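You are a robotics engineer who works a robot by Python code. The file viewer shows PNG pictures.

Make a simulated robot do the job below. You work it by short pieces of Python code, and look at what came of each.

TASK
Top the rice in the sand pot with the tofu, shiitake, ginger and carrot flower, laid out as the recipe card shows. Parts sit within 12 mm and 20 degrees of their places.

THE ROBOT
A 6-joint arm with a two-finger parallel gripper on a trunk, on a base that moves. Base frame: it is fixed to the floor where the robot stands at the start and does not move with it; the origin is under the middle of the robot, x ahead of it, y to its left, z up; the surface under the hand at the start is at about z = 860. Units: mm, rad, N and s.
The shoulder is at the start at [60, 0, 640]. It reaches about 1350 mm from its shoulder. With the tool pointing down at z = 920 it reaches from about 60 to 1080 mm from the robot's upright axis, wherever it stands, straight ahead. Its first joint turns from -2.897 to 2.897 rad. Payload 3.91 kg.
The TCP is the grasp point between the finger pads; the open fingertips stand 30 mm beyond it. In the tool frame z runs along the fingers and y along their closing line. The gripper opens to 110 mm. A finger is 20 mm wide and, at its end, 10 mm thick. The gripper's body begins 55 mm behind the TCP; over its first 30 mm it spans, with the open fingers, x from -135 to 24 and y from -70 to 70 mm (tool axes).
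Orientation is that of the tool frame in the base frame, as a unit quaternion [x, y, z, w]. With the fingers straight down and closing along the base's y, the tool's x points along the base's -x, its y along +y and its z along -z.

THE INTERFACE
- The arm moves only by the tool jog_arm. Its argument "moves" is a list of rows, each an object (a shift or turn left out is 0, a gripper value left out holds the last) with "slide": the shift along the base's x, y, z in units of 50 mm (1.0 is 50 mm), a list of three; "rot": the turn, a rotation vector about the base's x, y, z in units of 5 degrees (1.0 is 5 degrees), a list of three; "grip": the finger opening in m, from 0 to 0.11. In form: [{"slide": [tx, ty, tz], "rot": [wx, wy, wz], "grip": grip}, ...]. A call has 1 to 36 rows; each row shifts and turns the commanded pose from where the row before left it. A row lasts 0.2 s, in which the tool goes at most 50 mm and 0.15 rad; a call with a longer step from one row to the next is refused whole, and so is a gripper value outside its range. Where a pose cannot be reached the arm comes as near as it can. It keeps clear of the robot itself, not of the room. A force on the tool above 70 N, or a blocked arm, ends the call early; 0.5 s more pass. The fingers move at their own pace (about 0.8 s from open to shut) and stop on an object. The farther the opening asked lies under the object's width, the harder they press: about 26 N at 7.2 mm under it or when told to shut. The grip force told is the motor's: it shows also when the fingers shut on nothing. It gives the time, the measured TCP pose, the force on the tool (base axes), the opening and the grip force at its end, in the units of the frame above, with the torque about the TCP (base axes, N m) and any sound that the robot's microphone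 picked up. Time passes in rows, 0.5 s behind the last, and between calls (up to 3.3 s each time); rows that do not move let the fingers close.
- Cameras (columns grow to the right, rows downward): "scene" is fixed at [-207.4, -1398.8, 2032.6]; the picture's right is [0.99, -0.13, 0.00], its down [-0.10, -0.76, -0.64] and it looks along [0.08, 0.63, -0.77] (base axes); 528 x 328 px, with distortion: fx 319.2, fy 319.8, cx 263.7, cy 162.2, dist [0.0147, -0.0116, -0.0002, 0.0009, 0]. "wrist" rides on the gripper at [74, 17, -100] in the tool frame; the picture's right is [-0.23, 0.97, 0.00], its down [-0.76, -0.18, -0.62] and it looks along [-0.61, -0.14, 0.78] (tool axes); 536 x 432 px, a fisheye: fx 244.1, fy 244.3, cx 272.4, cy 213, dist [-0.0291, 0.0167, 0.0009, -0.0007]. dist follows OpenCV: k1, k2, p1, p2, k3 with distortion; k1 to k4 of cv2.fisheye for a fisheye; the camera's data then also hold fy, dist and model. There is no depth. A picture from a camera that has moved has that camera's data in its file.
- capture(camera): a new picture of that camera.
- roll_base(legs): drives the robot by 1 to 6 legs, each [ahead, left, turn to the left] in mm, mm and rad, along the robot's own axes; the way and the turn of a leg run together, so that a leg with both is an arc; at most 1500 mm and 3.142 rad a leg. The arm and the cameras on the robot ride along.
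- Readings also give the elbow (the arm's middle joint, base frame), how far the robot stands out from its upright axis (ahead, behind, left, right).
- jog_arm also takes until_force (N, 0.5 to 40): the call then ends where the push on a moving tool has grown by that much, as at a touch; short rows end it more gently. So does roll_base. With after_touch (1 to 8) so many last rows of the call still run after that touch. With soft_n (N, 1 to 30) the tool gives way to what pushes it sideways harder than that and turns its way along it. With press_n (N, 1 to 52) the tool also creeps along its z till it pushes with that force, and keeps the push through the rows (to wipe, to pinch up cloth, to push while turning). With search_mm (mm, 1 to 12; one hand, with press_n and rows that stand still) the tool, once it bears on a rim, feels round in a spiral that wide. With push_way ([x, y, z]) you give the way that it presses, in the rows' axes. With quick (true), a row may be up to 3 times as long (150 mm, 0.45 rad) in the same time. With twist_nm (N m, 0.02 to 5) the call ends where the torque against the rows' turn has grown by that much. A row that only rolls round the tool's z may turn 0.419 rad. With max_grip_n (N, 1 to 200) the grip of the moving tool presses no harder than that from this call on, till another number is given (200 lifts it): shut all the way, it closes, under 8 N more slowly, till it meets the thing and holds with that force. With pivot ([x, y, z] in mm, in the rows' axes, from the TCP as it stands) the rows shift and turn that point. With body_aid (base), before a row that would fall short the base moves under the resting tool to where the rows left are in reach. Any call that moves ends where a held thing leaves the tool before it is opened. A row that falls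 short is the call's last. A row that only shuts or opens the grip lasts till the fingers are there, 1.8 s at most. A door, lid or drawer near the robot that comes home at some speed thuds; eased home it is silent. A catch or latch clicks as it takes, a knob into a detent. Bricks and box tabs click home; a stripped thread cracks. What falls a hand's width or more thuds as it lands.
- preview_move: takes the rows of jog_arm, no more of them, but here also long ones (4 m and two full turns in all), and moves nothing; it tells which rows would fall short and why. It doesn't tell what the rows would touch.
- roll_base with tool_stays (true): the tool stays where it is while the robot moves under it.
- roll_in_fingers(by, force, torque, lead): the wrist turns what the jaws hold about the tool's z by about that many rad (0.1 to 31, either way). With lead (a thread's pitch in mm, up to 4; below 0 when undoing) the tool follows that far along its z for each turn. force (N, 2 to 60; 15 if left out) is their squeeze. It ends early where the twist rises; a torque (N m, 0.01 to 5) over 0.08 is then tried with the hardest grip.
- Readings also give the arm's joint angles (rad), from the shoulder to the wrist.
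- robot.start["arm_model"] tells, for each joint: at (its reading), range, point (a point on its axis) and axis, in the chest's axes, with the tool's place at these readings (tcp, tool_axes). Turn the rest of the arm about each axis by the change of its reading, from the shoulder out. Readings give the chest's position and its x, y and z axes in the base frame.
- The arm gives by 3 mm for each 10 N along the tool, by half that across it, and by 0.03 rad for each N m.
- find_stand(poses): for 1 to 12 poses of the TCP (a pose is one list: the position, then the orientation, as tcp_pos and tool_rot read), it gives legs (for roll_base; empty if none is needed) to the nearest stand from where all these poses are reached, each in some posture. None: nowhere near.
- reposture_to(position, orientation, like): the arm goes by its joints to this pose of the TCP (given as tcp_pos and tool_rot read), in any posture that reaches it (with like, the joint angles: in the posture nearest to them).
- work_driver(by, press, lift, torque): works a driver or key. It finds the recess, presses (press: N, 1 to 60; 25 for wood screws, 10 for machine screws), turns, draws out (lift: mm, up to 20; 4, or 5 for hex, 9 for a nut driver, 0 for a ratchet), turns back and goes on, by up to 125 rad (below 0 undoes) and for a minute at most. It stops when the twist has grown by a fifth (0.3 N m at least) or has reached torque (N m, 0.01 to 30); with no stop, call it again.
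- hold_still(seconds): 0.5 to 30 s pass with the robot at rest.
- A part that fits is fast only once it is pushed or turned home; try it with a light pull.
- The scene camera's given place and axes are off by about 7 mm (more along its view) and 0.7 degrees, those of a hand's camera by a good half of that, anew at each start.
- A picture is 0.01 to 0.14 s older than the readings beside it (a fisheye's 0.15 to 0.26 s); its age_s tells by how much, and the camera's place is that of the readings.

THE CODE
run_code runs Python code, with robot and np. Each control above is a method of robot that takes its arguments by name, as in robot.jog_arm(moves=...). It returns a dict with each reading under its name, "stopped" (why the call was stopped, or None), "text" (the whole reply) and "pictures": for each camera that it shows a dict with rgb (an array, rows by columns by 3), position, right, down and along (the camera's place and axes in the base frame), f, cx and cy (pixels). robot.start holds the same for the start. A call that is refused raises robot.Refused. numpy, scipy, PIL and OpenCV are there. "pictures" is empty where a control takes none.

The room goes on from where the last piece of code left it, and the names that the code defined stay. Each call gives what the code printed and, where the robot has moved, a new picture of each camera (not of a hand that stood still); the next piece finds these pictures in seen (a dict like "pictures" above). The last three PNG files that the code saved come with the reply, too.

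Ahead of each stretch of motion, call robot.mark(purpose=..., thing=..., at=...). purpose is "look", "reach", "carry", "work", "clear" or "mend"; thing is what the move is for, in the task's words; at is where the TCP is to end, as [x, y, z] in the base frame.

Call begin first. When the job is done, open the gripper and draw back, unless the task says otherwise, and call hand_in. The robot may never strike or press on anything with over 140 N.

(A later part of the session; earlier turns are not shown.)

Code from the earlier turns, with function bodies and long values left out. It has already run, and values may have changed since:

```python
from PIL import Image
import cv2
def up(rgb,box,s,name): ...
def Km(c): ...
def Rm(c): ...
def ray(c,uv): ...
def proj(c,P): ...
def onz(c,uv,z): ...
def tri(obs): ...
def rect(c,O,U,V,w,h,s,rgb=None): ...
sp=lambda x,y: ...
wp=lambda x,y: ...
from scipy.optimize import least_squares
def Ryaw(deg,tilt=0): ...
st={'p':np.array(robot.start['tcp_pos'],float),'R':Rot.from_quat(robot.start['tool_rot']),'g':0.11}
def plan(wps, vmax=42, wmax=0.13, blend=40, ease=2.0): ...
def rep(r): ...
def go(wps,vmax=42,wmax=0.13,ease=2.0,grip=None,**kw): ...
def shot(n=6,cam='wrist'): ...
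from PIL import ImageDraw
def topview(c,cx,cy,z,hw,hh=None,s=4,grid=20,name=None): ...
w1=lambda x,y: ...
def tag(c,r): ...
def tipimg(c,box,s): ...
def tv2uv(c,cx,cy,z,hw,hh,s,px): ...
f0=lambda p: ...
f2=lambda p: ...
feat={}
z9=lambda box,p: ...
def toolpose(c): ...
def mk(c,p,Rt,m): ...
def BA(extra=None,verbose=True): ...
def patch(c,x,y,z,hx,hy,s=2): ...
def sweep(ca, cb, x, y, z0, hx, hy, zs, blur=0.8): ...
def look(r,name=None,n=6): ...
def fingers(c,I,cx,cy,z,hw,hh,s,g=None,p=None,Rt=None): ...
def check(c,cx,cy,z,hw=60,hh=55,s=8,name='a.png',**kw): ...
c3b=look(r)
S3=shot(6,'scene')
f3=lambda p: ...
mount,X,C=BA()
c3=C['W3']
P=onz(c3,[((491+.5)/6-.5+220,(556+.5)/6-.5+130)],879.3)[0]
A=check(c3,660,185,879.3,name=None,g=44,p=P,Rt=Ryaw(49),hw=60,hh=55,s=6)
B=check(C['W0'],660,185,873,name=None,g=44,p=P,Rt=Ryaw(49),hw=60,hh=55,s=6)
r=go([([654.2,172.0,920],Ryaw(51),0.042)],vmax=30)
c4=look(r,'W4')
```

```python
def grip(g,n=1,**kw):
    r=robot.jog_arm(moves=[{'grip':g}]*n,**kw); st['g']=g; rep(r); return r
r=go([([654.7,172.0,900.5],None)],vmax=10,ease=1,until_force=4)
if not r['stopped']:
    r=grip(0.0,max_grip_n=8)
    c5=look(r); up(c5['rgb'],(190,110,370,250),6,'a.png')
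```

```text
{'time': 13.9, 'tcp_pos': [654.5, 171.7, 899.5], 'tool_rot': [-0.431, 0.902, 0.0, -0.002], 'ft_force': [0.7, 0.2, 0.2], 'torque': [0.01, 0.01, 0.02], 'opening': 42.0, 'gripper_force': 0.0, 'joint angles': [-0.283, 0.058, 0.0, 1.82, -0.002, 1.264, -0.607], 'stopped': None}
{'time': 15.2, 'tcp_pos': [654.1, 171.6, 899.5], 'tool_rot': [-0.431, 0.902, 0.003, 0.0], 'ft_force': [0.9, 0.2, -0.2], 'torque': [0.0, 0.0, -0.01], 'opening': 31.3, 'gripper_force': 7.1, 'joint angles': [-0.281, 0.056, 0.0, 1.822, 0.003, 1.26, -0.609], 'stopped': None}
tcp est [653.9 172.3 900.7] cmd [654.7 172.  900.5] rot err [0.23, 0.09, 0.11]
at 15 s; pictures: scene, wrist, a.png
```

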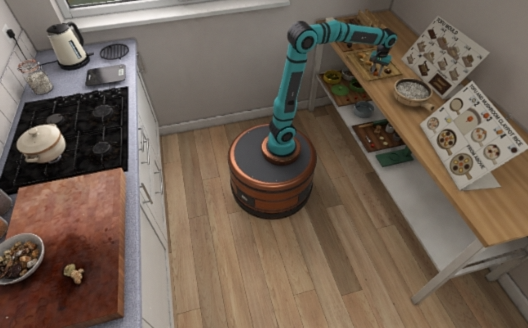

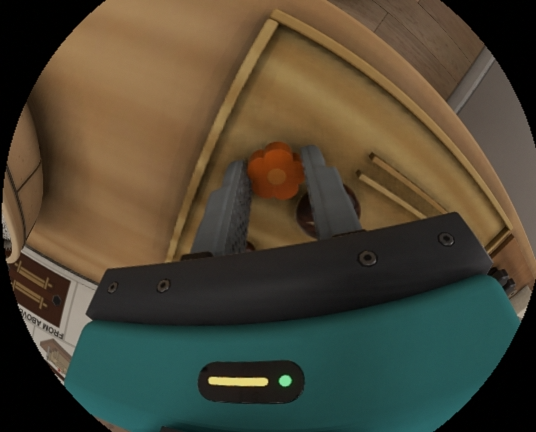

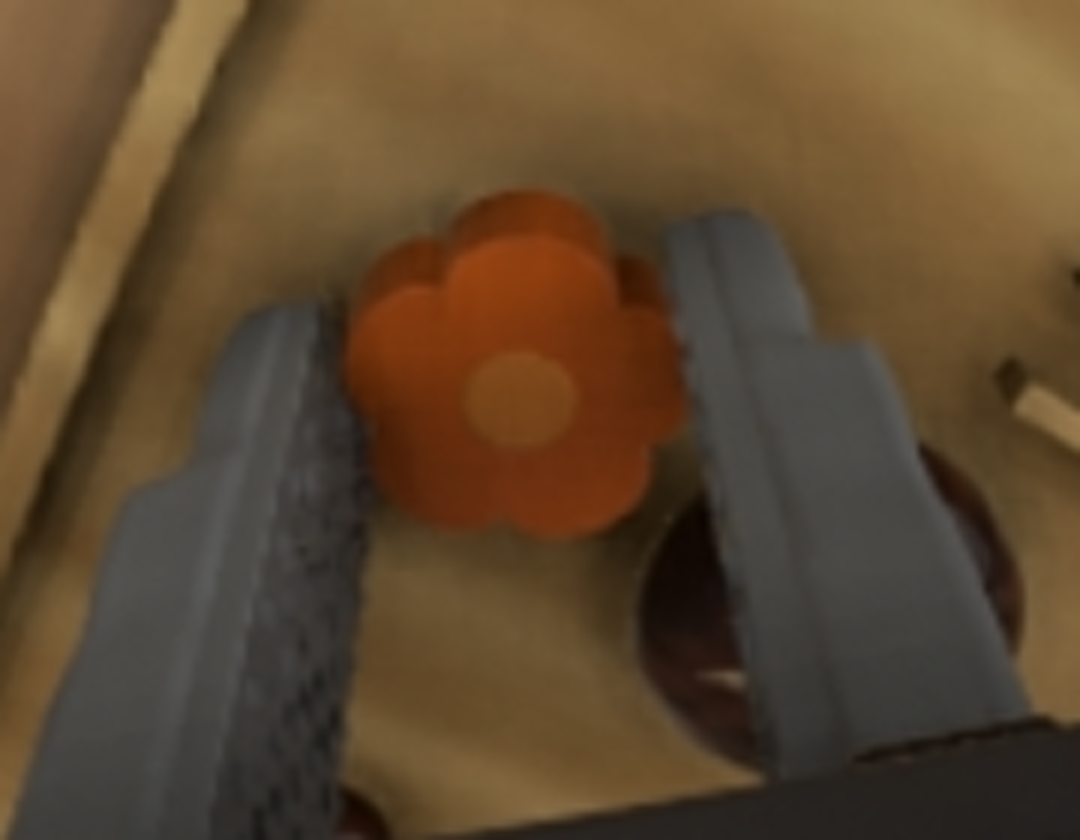

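```python
Pc=onz(c5,[((521+.5)/6-.5+190,(400+.5)/6-.5+110)],879.3)[0]; offc=c5['tR2'].inv().apply(Pc-c5['tp2']); print('carrot in tool',offc)
robot.mark(purpose='carry',thing='carrot flower',at=[768,-63,935])
r=go([([655,171,945],None,None,25),([690,95,995],None),([767,-63,990],Ryaw(54))],vmax=42)
c6=look(r,'W6')
A=topview(c6,770,-80,928,160,125,s=4,name='a.png')
topview(C['W0'],770,-80,928,160,125,s=4,name='b.png')
```

```text
carrot in tool [-1.4  0.3 21.4]
{'time': 18.4, 'tcp_pos': [765.1, -62.7, 989.2], 'tool_rot': [-0.451, 0.892, -0.001, 0.002], 'ft_force': [-0.7, 0.5, 0.1], 'torque': [0.0, 0.01, 0.01], 'opening': 31.3, 'gripper_force': 7.6, 'joint angles': [0.089, 0.185, 0.0, 1.499, 0.002, 1.449, -1.028], 'stopped': None}
tcp est [765.5 -62.7 989.9] cmd [767. -63. 990.] rot err [0.06, -0.28, -0.24]
at 18 s; pictures: scene, wrist, a.png, b.png
```

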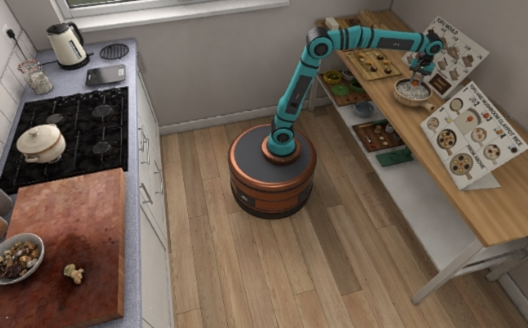

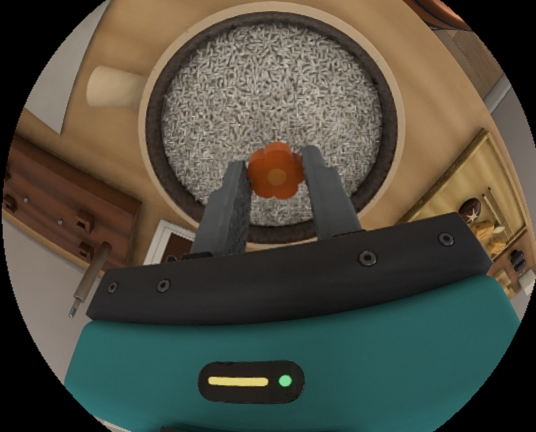

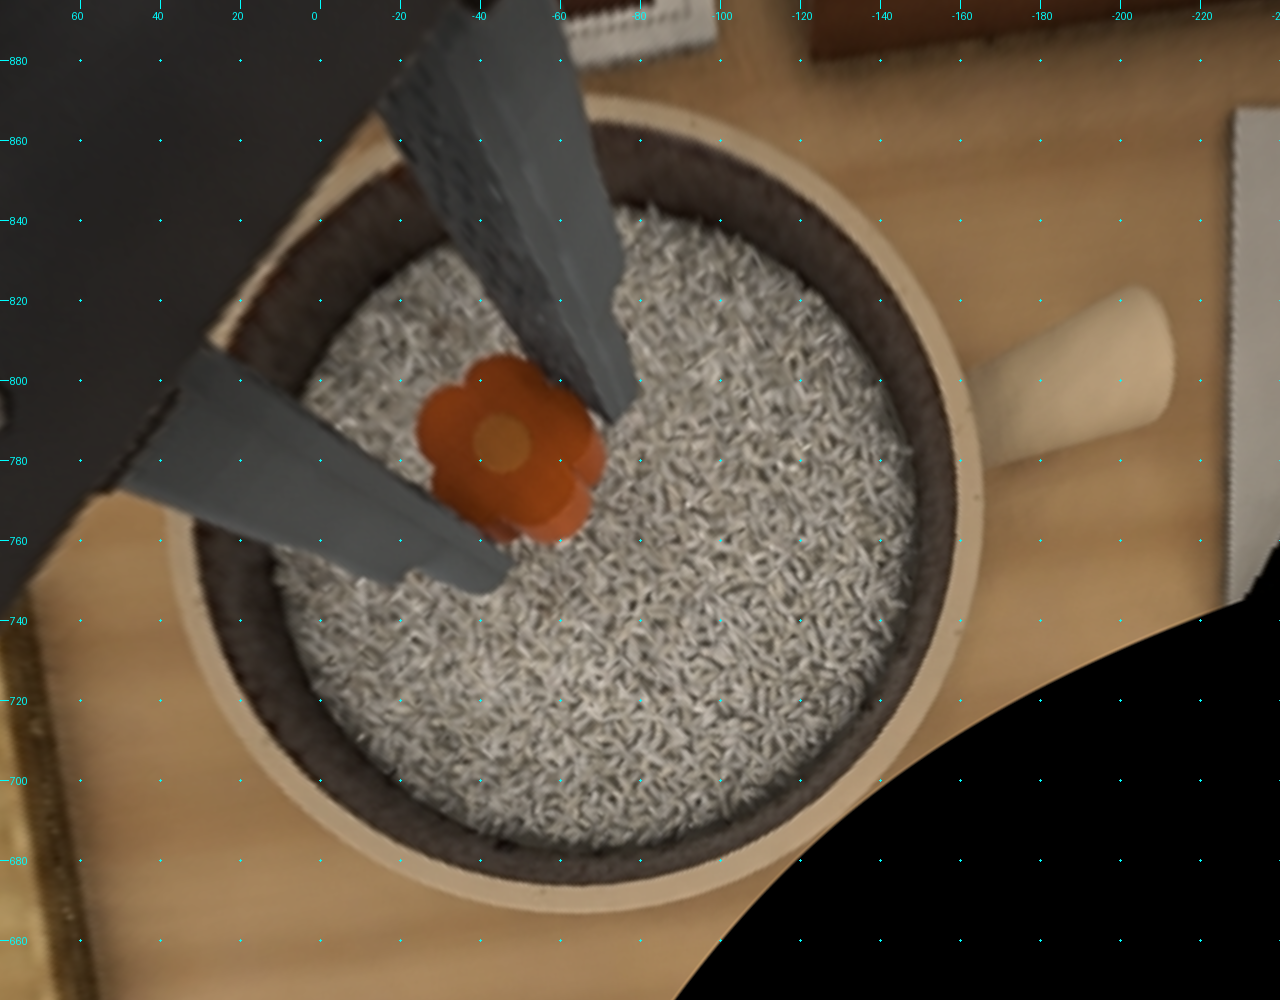

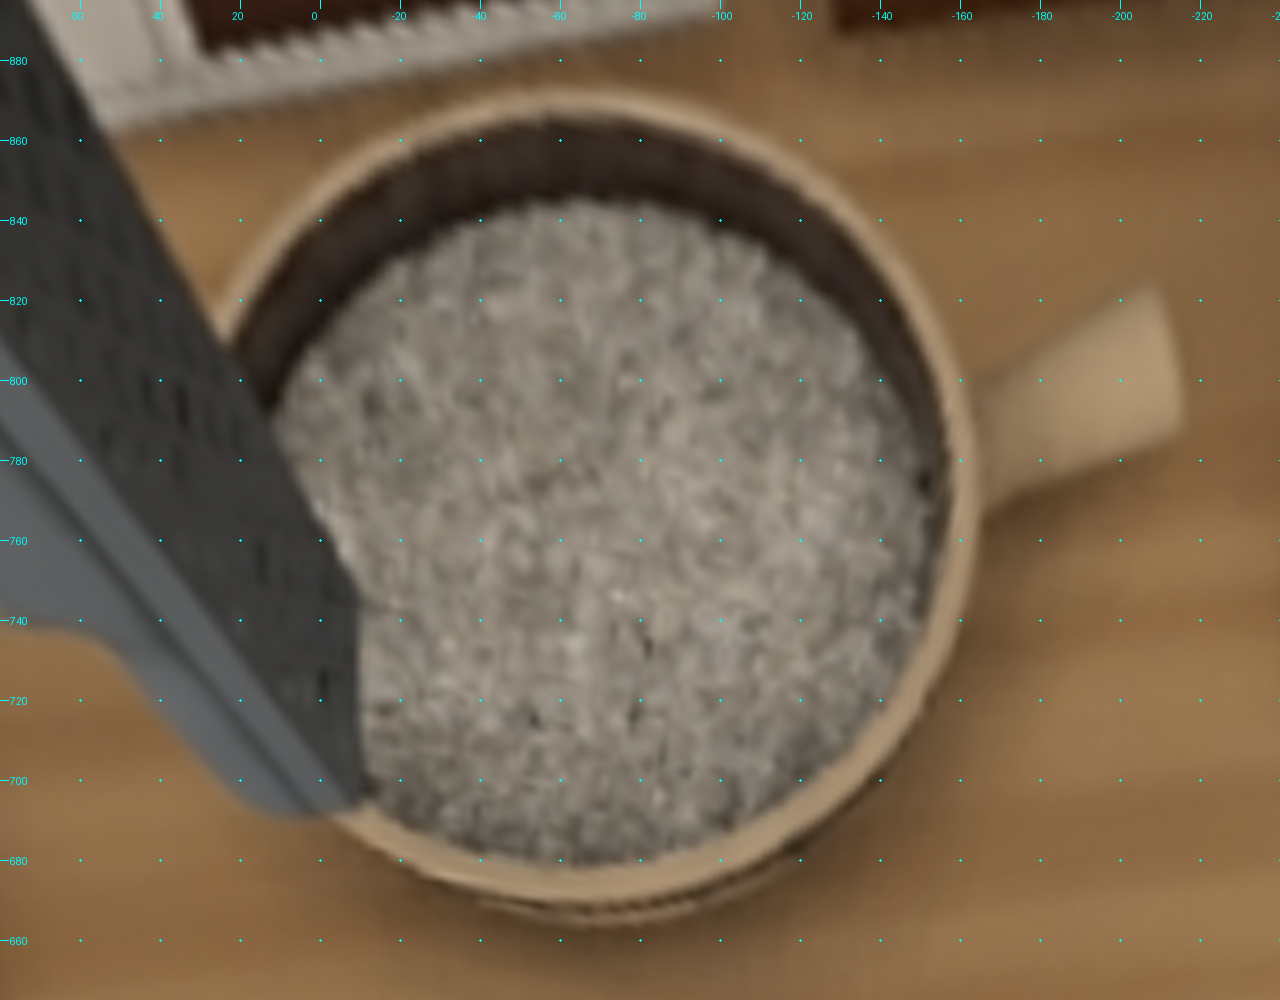

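```python
from scipy.ndimage import map_coordinates
def rimpts(c,angs,z=930,c0=(770,-64),r0=84,r1=100):
    g=cv2.GaussianBlur(c['rgb'].astype(np.float32),(0,0),0.6); g=g[...,0]-g[...,2]*0.8
    out=[]
    for a in np.radians(angs):
        rr=np.arange(r0,r1,0.2); P=np.c_[c0[0]+rr*np.cos(a),c0[1]+rr*np.sin(a),np.full(len(rr),z)]
        uv=proj(c,P); vv=map_coordinates(g,[uv[:,1],uv[:,0]],order=3); i=np.argmax(np.gradient(vv)); out.append(uv[i])
    return np.array(out)
obs=[(c6,rimpts(c6,np.r_[np.arange(95,355,5)])),(C['W0'],rimpts(C['W0'],np.arange(150,415,5))),(C['W1'],rimpts(C['W1'],np.arange(250,385,5))),(C['W2'],rimpts(C['W2'],np.arange(135,255,5)))]
def rr(x,ob): return np.concatenate([np.hypot(*(onz(c,uv,x[2])[:,:2]-x[:2]).T)-x[3] for c,uv in ob])
s=least_squares(rr,[770,-64,930,94],args=(obs,),loss='soft_l1'); print('rim',s.x,[np.round(np.std(rr(s.x,[o])),2) for o in obs])
for o in obs[:2]:
    t=least_squares(lambda y:rr([y[0],y[1],s.x[2],y[2]],[o]),[770,-64,94],loss='soft_l1'); print(t.x)
zs=np.arange(885,925,.5)
for x,y in [(730,-70),(760,-110),(800,-110),(720,-45)]:
    print(*sweep(c6,C['W0'],x,y,905,20,20,zs,1.5),*sweep(c6,C['W1'],x,y,905,16,16,zs,1.5))
print(onz(c6,[tv2uv(c6,770,-80,928,160,125,4,(1140,355)),tv2uv(c6,770,-80,928,160,125,4,(985,417))],913))
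```

```text
rim [767.9 -64.7 933.6  92.3] [np.float64(0.41), np.float64(0.6), np.float64(0.96), np.float64(0.67)]
[767.3 -65.1  92.3]
[768.6 -64.7  92.6]
[729.2 -72.  914.5] 0.381 [730.1 -69.7 903.5] 0.058
[ 758.1 -109.9  912.5] 0.232 [ 760.5 -110.   903. ] 0.195
[ 792.5 -109.8  921. ] 0.276 [ 795.8 -109.9  914. ] 0.344
[719.7 -48.6 915.5] 0.6 [719.6 -49.7 918.5] 0.173
[[ 814.9 -214.1  913. ]
 [ 797.9 -171.7  913. ]]
at 18 s; pictures: none, as the robot has not moved
```

```python
POT=np.array([767.9,-64.8]); HD=-73.0
def slot(a,rad): return POT+rad*np.array([np.cos(np.radians(HD+a)),np.sin(np.radians(HD+a))])
robot.mark(purpose='carry',thing='carrot flower',at=[768,-66,944])
r=go([([768,-66.2,954],None)],vmax=20,ease=1)
r=go([([768,-66.2,934],None)],vmax=2,ease=0.5,until_force=2)
c7=look(r); check(c7,768,-65,r['tcp_pos'][2]-21,hw=110,hh=105,s=4.5)
```

```text
{'time': 19.5, 'tcp_pos': [767.4, -65.1, 954.5], 'tool_rot': [-0.451, 0.893, 0.0, 0.001], 'ft_force': [0.5, 0.2, -0.1], 'torque': [0.04, 0.02, 0.03], 'opening': 31.3, 'gripper_force': 6.5, 'joint angles': [0.093, 0.19, 0.0, 1.559, 0.002, 1.386, -1.031], 'stopped': None}
{'time': 21.3, 'tcp_pos': [767.2, -65.8, 945.9], 'tool_rot': [-0.451, 0.893, 0.0, 0.001], 'ft_force': [0.7, -0.2, 1.3], 'torque': [0.02, -0.04, 0.02], 'opening': 31.3, 'gripper_force': 6.6, 'joint angles': [0.093, 0.192, 0.0, 1.569, 0.002, 1.372, -1.031], 'stopped': "stopped in row 7: the force on the tool changed by as much as was asked; the commanded pose now lies on the row's line, as far along as the tool got"}
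time: 21.3
tcp_pos: [767.2, -65.8, 945.9]
tool_rot: [-0.451, 0.893, 0.0, 0.001]
ft_force: [0.7, -0.2, 1.3]
torque: [0.02, -0.04, 0.02]
opening: 31.3
gripper_force: 6.6
joint angles: [0.093, 0.192, 0.0, 1.569, 0.002, 1.372, -1.031]
elbow: [218.4, -14.5, 1212.7]
joints allow a turn about the tool's z of: [4.014, -1.92]
robot x, y, heading: [0.1, -1.5, -0.004]
stands out: [864.0, 305.0, 305.0, 305.0]
chest position: [62.0, -1.0, 639.2]
chest axes: [[1.0, 0.0, -0.0039], [0.0, 1.0, 0.0002], [0.0039, -0.0002, 1.0]]
stopped in row 7: the force on the tool changed by as much as was asked; the commanded pose now lies on the row's line, as far along as the tool got
tcp est [766.8 -64.9 946.4] cmd [767.2 -65.8 945.9] rot err [0.02, -0.04, 0.14]
at 21 s; pictures: scene, wrist, a.png
```

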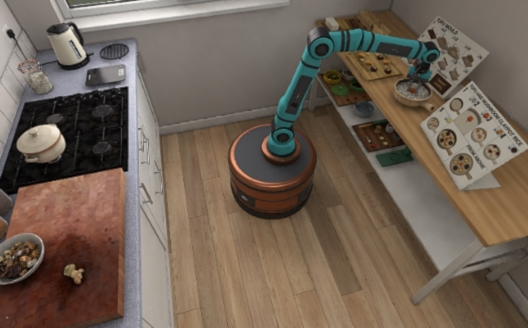

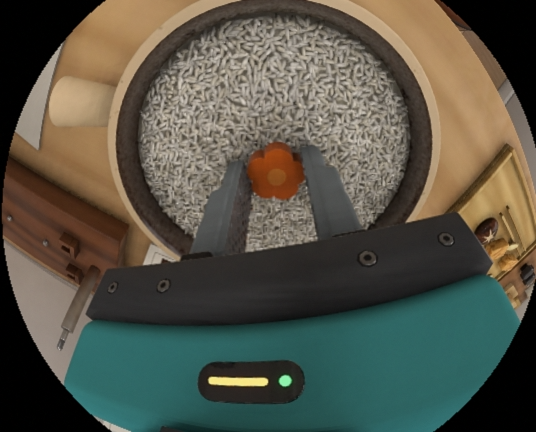

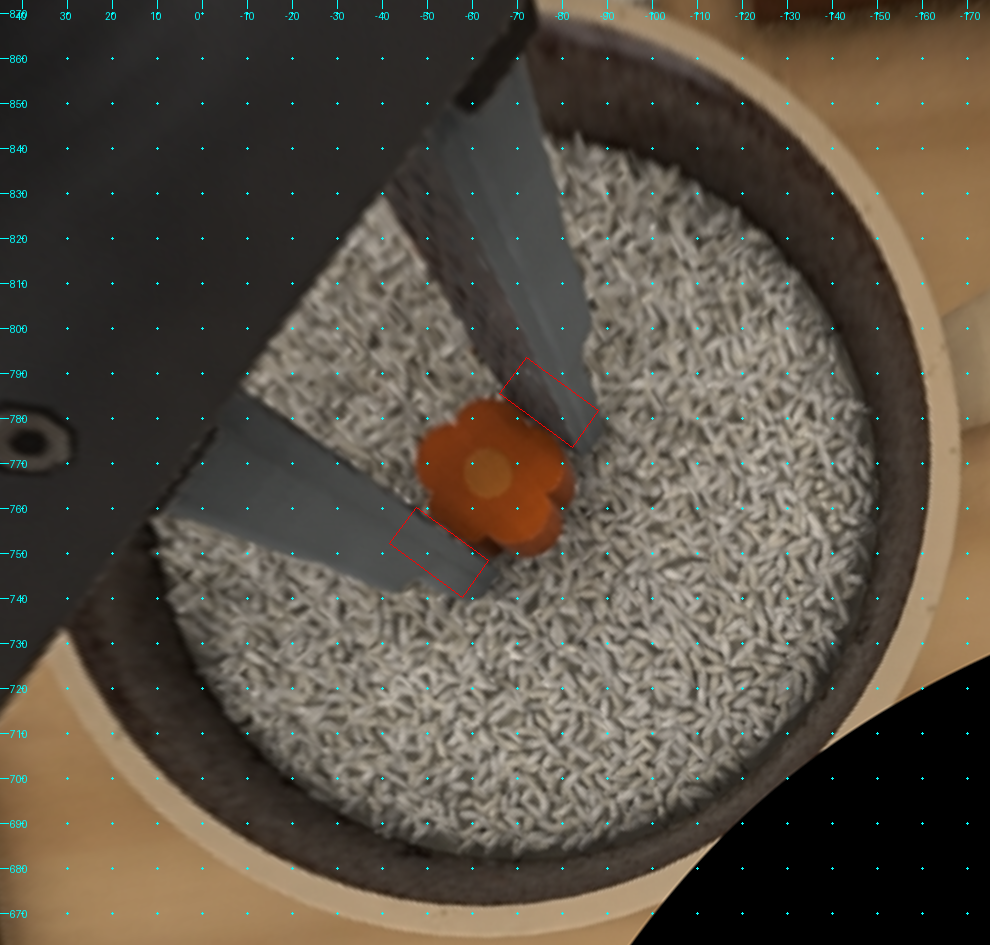

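```python
st['p'][:2]=[768,-66.2]; st['p'][2]=946.2
print('rice z',[sweep(c7,c6,x,y,912,15,15,np.arange(900,925,.5),0.3) for x,y in [(730,-70),(760,-115),(800,-110),(725,-40)]])
A=topview(C['W0'],700,340,885,90,100,s=4.2,grid=10);B=topview(C['W2'],700,340,885,90,100,s=4.2,grid=10)
Image.fromarray(np.hstack([A,B])).save('a.png')
```

```text
rice z [(array([730.3, -69.1, 909. ]), 0.727), (array([ 759. , -114.9,  915. ]), 0.652), (array([ 798.7, -110. ,  914. ]), 0.48), (array([725., -40., 912.]), 0.735)]
at 21 s; pictures: a.png
```

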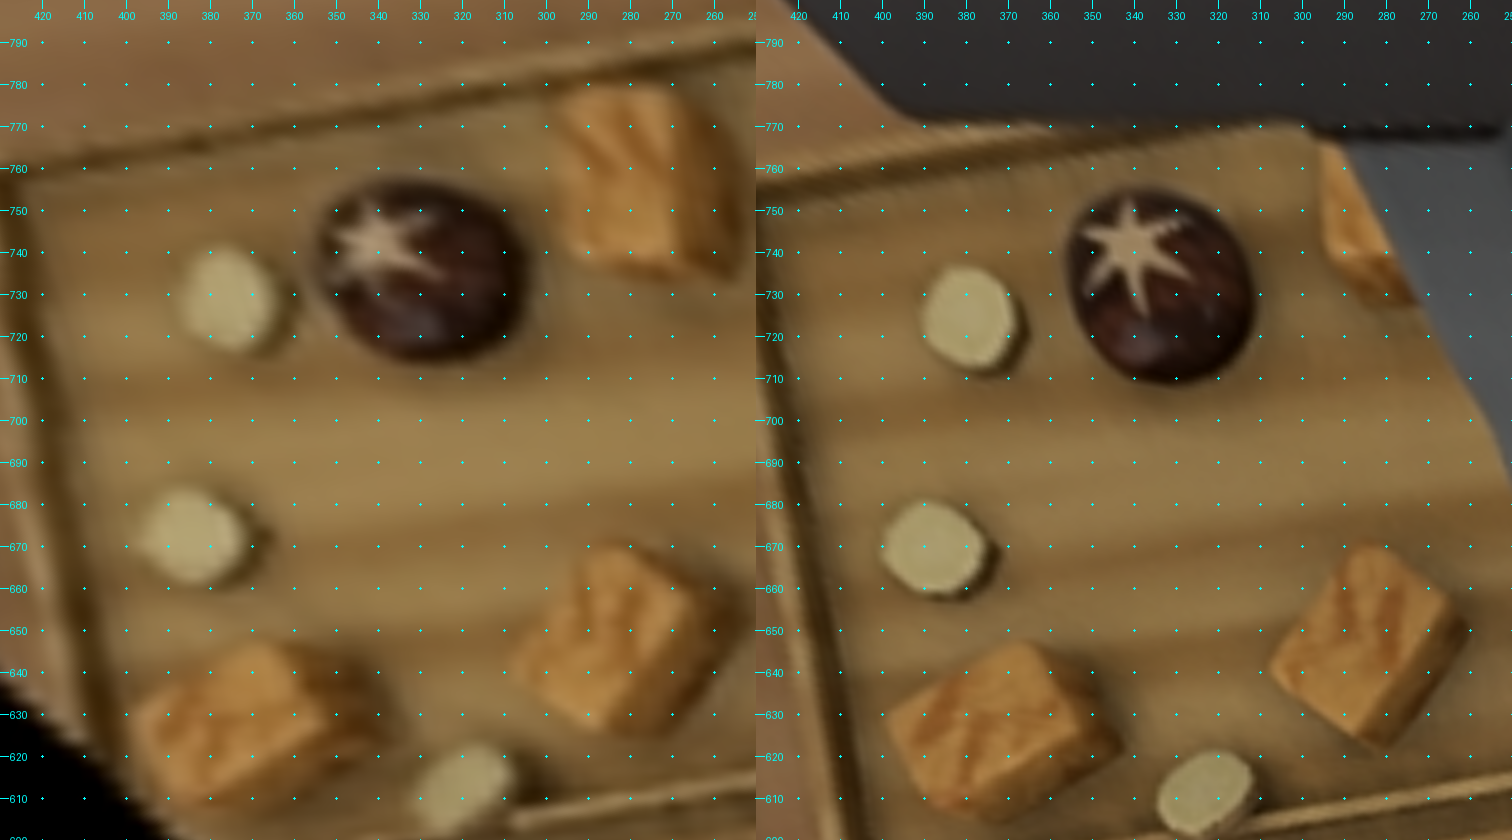

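```python
robot.mark(purpose='clear',thing='carrot flower',at=[768,-66,985])
r=grip(0.042)
robot.mark(purpose='reach',thing='tofu',at=[759,284,902])
r=go([([768,-66,990],None,None,28),([764,90,990],Ryaw(25)),([759,284,965],Ryaw(4)),([759,284,930],None,None,25)],vmax=46)
c8=look(r,'W8'); check(c8,759,290,885,hw=70,hh=55,s=8)
S8=shot(6,'scene'); up(S8['rgb'],(340,30,450,120),8,'s.png')
```

```text
{'time': 21.8, 'tcp_pos': [767.3, -66.0, 945.5], 'tool_rot': [-0.451, 0.893, 0.0, 0.001], 'ft_force': [0.2, 0.7, 1.1], 'torque': [0.0, -0.01, -0.01], 'opening': 42.2, 'gripper_force': 0.1, 'joint angles': [0.093, 0.194, 0.0, 1.571, 0.003, 1.372, -1.031], 'stopped': None}
{'time': 25.8, 'tcp_pos': [756.3, 285.3, 930.1], 'tool_rot': [-0.037, 0.999, -0.001, -0.002], 'ft_force': [-0.1, -0.2, -0.3], 'torque': [-0.01, 0.0, 0.04], 'opening': 42.2, 'gripper_force': 0.0, 'joint angles': [-0.387, 0.271, 0.0, 1.494, -0.002, 1.375, 0.312], 'stopped': None}
tcp est [756.5 285.1 930.7] cmd [759. 284. 930.] rot err [-0.09, 0.21, 0.33]
at 26 s; pictures: scene, wrist, a.png, s.png
```

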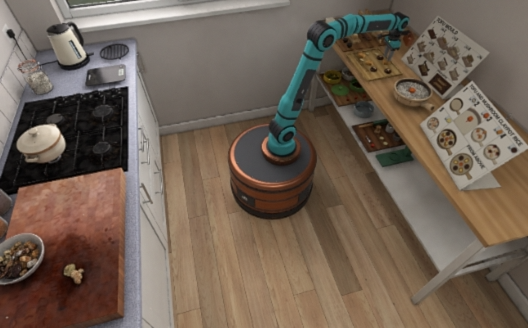

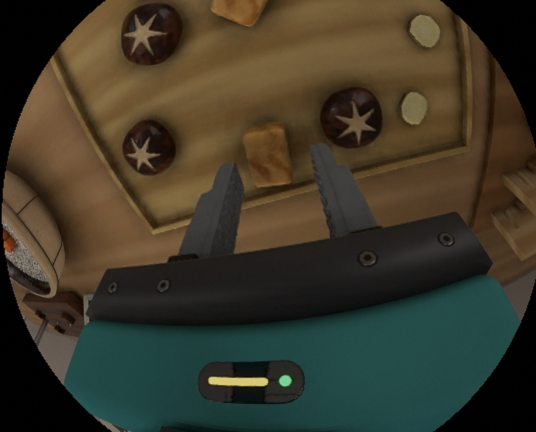

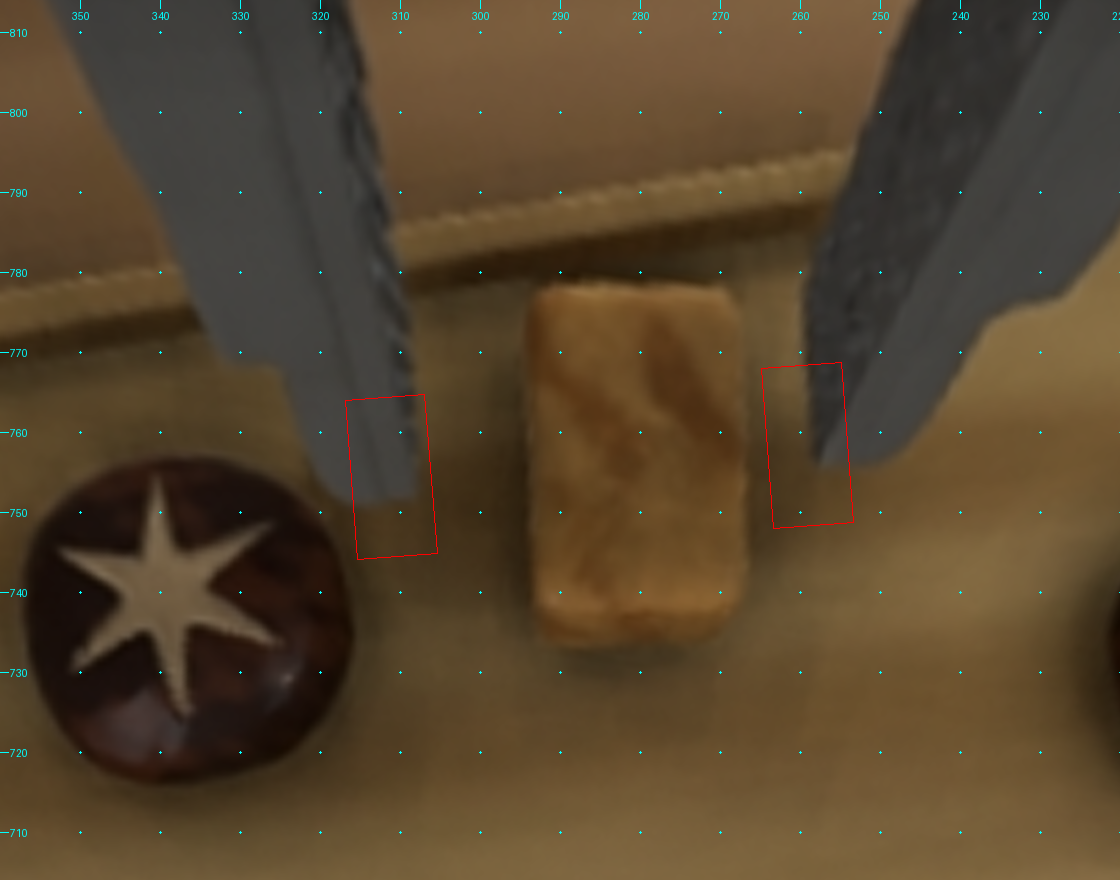

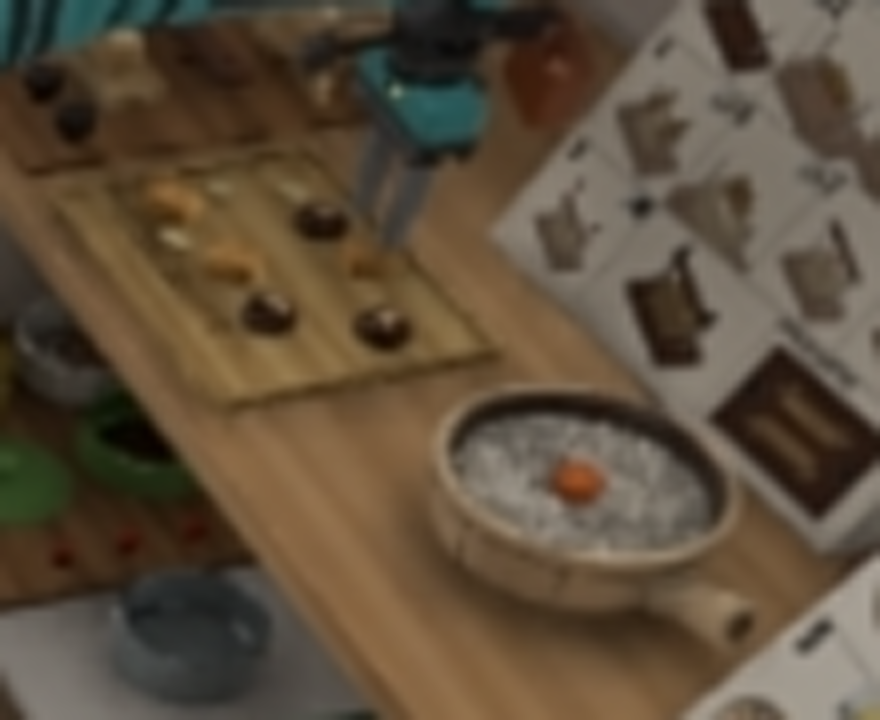

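```python
def cmd(c,xy,z):
    d=c['tp2']-st['p']; return [xy[0]-d[0],xy[1]-d[1],z]
robot.mark(purpose='reach',thing='tofu',at=[758,280.5,902])
t=cmd(c8,(758,280.6),902)
r=go([([t[0],t[1],918],Ryaw(1)),(t,None)],vmax=10,ease=1,until_force=4)
if not r['stopped']:
    r=grip(0.0,max_grip_n=5)
    c9=look(r); check(c9,758,281,885,hw=50,hh=45,s=8)
```

```text
{'time': 27.5, 'tcp_pos': [759.7, 279.0, 902.2], 'tool_rot': [-0.013, 1.0, -0.001, 0.001], 'ft_force': [-0.2, 0.8, 0.4], 'torque': [-0.04, 0.02, -0.03], 'opening': 42.2, 'gripper_force': 0.1, 'joint angles': [-0.38, 0.276, 0.0, 1.538, 0.0, 1.323, 0.358], 'stopped': None}
{'time': 29.0, 'tcp_pos': [760.0, 278.9, 902.1], 'tool_rot': [-0.012, 1.0, -0.001, -0.001], 'ft_force': [0.4, -0.4, -0.5], 'torque': [0.0, 0.0, 0.02], 'opening': 25.8, 'gripper_force': 6.0, 'joint angles': [-0.38, 0.279, 0.0, 1.534, -0.003, 1.33, 0.358], 'stopped': None}
tcp est [759.8 279.1 902.6] cmd [760.5 279.5 902. ] rot err [-0.2, 0.18, 0.45]
at 29 s; pictures: scene, wrist, a.png
```

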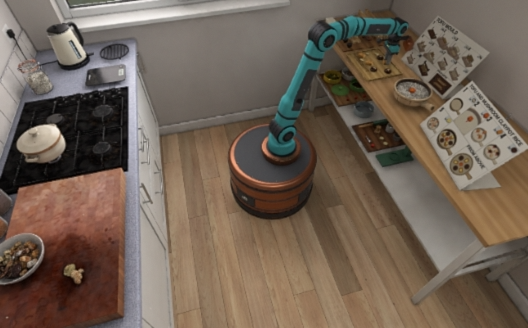

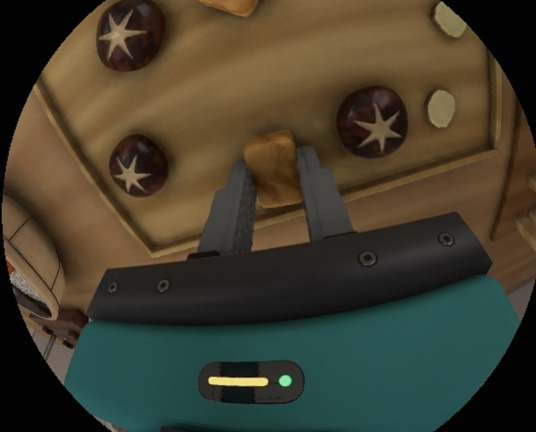

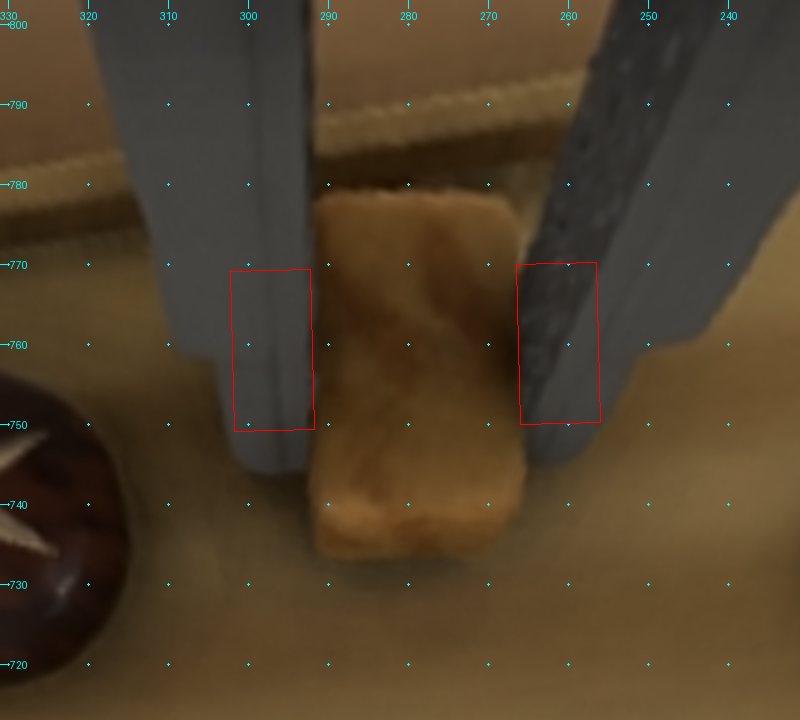

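```python
def potfit(c,angs):
    uv=rimpts(c,angs,933.6,POT,86,98)
    t=least_squares(lambda y:rr([y[0],y[1],933.6,92.3],[(c,uv)]),POT,loss='cauchy'); return t.x,np.median(np.abs(t.fun))
RT,RS=52.0,56.0
def layout(c,z,name='a.png',s=4.5):
    hw=hh=108; I=check(c,POT[0],POT[1],z,hw=hw,hh=hh,s=s,name=None); D=ImageDraw.Draw(I)
    px=lambda q:((POT[1]+hw-q[1])*s,(POT[0]+hh-q[0])*s)
    def poly(cn,a,pts,col):
        a=np.radians(a); M=np.array([[np.cos(a),-np.sin(a)],[np.sin(a),np.cos(a)]]); D.line([px(cn+M@np.array(p)) for p in list(pts)+[pts[0]]],fill=col)
    circ=lambda a,b:[(a*np.cos(t),b*np.sin(t)) for t in np.linspace(0,2*np.pi,40)]
    for a in (90,210,330): poly(slot(a,RT),HD+a,[(21,13.5),(-21,13.5),(-21,-13.5),(21,-13.5)],(0,255,0)); poly(slot(a,RT),HD+a,circ(12,10),(0,255,0))
    for a in (30,150,270): poly(slot(a,RS),0,circ(22,22),(0,255,0))
    poly(POT,HD,[((15+2*np.cos(5*t))*np.cos(t),(15+2*np.cos(5*t))*np.sin(t)) for t in np.linspace(0,2*np.pi,80)],(0,255,0))
    if name: I.save(name)
    return I
T=slot(90,RT+1.3); print(T)
robot.mark(purpose='carry',thing='tofu',at=[T[0],T[1],948])
r=go([([760.5,279,945],None,None,25),([778,170,992],Ryaw(6)),([T[0]+1,T[1],992],Ryaw(17)),([T[0]+1,T[1],957],None,None,22)],vmax=44)
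c10=look(r); print(potfit(c10,np.arange(110,280,5))); layout(c10,925)
```

```text
[818.9 -49.2]
{'time': 32.9, 'tcp_pos': [817.7, -48.0, 956.9], 'tool_rot': [-0.151, 0.989, 0.002, -0.001], 'ft_force': [0.4, 0.7, 0.5], 'torque': [-0.02, 0.02, 0.01], 'opening': 25.8, 'gripper_force': 6.1, 'joint angles': [0.065, 0.278, 0.0, 1.436, 0.005, 1.424, -0.368], 'stopped': None}
tcp est [818.3 -47.7 957.4] cmd [819.9 -49.2 957. ] rot err [0.24, 0.1, 0.44]
(array([774.6, -65.2]), np.float64(0.7296319257748323))
at 33 s; pictures: scene, wrist, a.png
```

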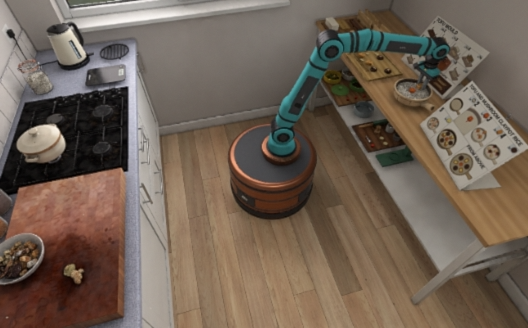

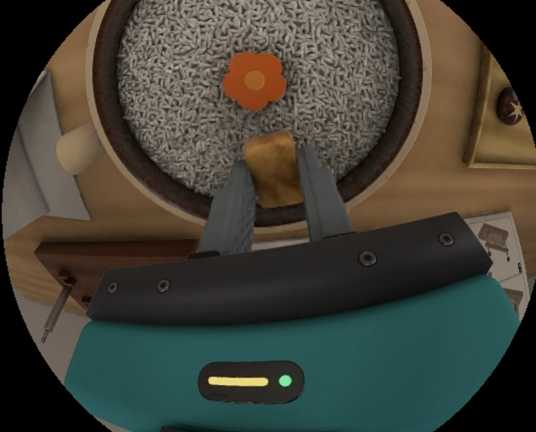

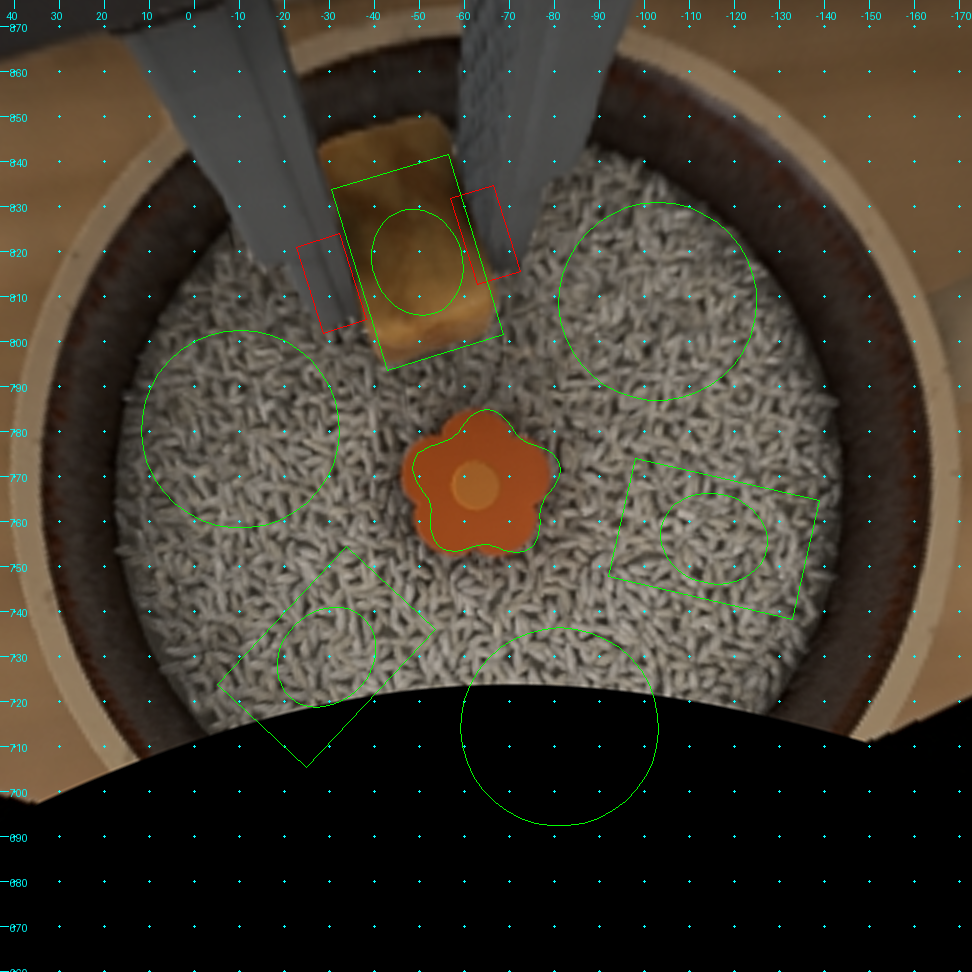

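```python
def setdown(t,zmin,f=2,v=2):
    return go([([t[0],t[1],t[2]],None,None,5),([t[0],t[1],zmin],None)],vmax=v,ease=0.5,until_force=f)
_rep=rep
def rep(r):
    print({k:(np.round(r[k],2).tolist() if k!='stopped' else (r[k] or '')[:70]) for k in ['time','tcp_pos','ft_force','opening','gripper_force','stopped']})
    for l in r['text'].split('\n'):
        if any(w in l.lower() for w in ('sound','heard','thud','microph','click')): print(l)
t=cmd(c10,T,952)
r=setdown(t,941)
if r['stopped'] and 'as much as was asked' in r['stopped']:
    robot.mark(purpose='clear',thing='tofu',at=[T[0],T[1],990])
    r=grip(0.040)
    c11=look(r); layout(c11,930.5,'b.png')
    robot.mark(purpose='reach',thing='tofu',at=[648.5,285,902])
    p=st['p'].copy()
    r=go([([p[0],p[1],990],None,None,28),([760,80,990],Ryaw(-5)),([649,285,960],Ryaw(-38)),([649,285,930],None,None,25)],vmax=46)
    c12=look(r,'W12'); check(c12,648,286,885,hw=70,hh=55,s=8)
```

```text
{'time': 34.6, 'tcp_pos': [819.2, -50.2, 948.8], 'ft_force': [0.8, -1.0, 0.9], 'opening': 25.8, 'gripper_force': 5.9, 'stopped': 'stopped in row 6: the force on the tool changed by as much as was aske'}
{'time': 35.1, 'tcp_pos': [819.3, -50.4, 948.3], 'ft_force': [-0.4, -0.3, 0.8], 'opening': 39.3, 'gripper_force': 0.1, 'stopped': ''}
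tcp est [819.4 -50.  948.6] cmd [819.2 -50.2 948.8] rot err [0.05, 0.08, 0.05]
{'time': 38.7, 'tcp_pos': [649.5, 286.2, 927.4], 'ft_force': [0.1, 0.3, -0.2], 'opening': 39.3, 'gripper_force': 0.0, 'stopped': ''}
tcp est [649.7 285.4 928.8] cmd [649. 285. 930.] rot err [-0.08, 0.17, 0.14]
at 39 s; pictures: scene, wrist, b.png, a.png
```

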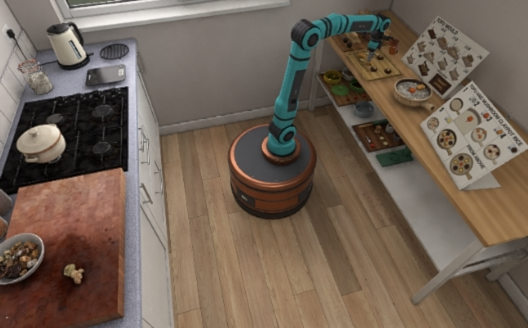

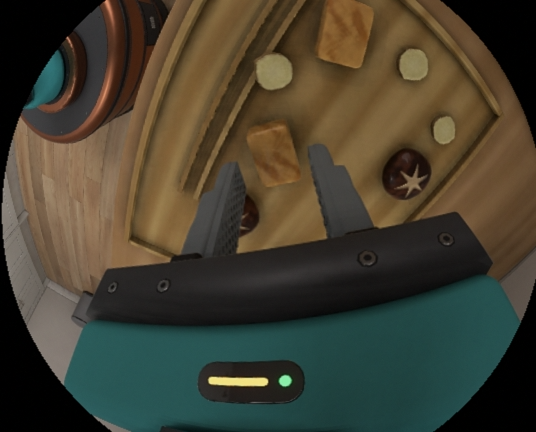

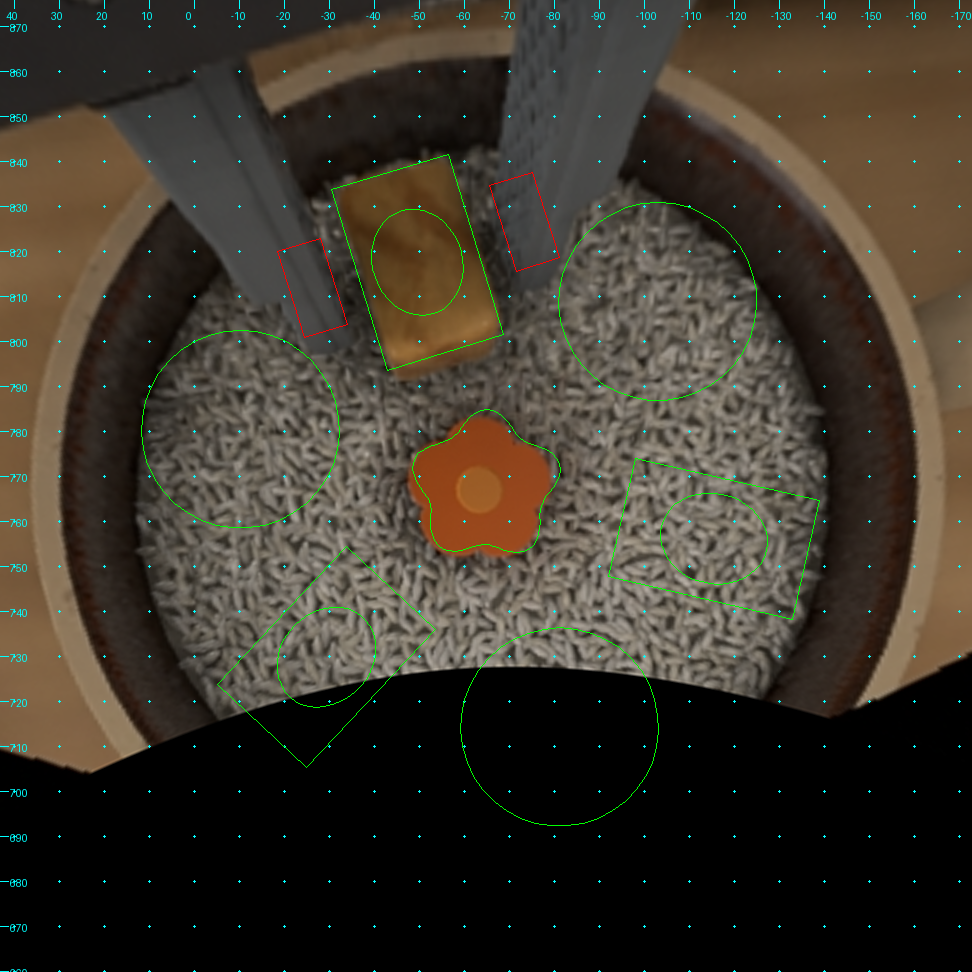

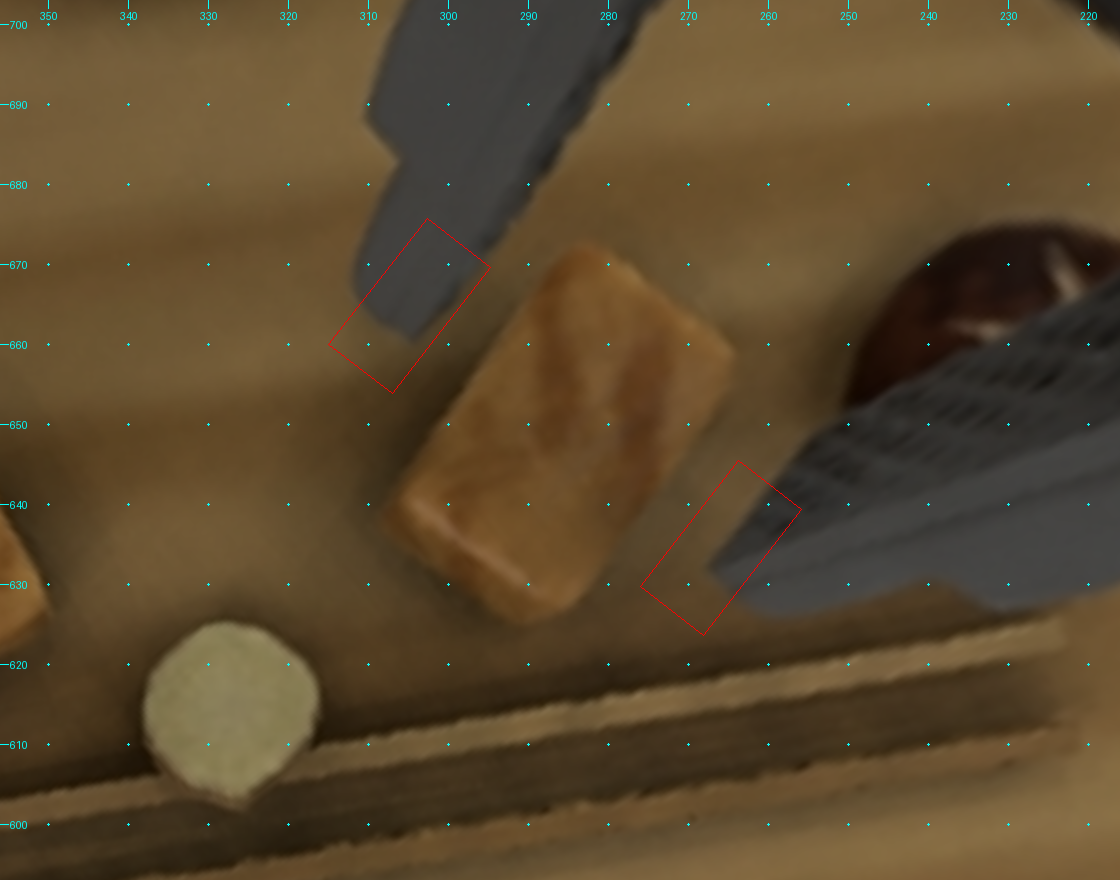

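```python
t=cmd(c12,(650.5,285.0),902.5)
r=go([(t,Ryaw(-37.5))],vmax=10,ease=1,until_force=4)
if not r['stopped']:
    r=grip(0.0,max_grip_n=5)
    c13=look(r); check(c13,650,285,885,hw=50,hh=45,s=8,name='b.png')
    if 22<r['opening']<30:
        T=slot(210,RT); print(T)
        robot.mark(purpose='carry',thing='tofu',at=[T[0],T[1],948])
        p=st['p'].copy()
        r=go([([p[0],p[1],945],None,None,25),([680,170,992],Ryaw(-39)),([T[0]+.5,T[1],992],Ryaw(-43)),([T[0]+.5,T[1],957],None,None,22)],vmax=44)
        c14=look(r); layout(c14,933.6)
```

```text
{'time': 40.4, 'tcp_pos': [650.1, 284.8, 900.7], 'ft_force': [-0.5, -0.3, -0.5], 'opening': 39.3, 'gripper_force': 0.1, 'stopped': ''}
{'time': 41.8, 'tcp_pos': [649.8, 284.9, 900.4], 'ft_force': [0.3, -0.7, -0.3], 'opening': 25.7, 'gripper_force': 3.1, 'stopped': ''}
tcp est [650.  284.8 901.4] cmd [649.8 284.6 902.5] rot err [-0.39, 0.17, 0.05]
[729.9 -29.3]
{'time': 45.5, 'tcp_pos': [730.0, -29.1, 955.9], 'ft_force': [-0.6, -0.1, -0.5], 'opening': 25.7, 'gripper_force': 3.3, 'stopped': ''}
tcp est [730.7 -29.4 957. ] cmd [730.4 -29.3 957. ] rot err [-0.32, 0.09, 0.31]
at 45 s; pictures: scene, wrist, b.png, a.png
```

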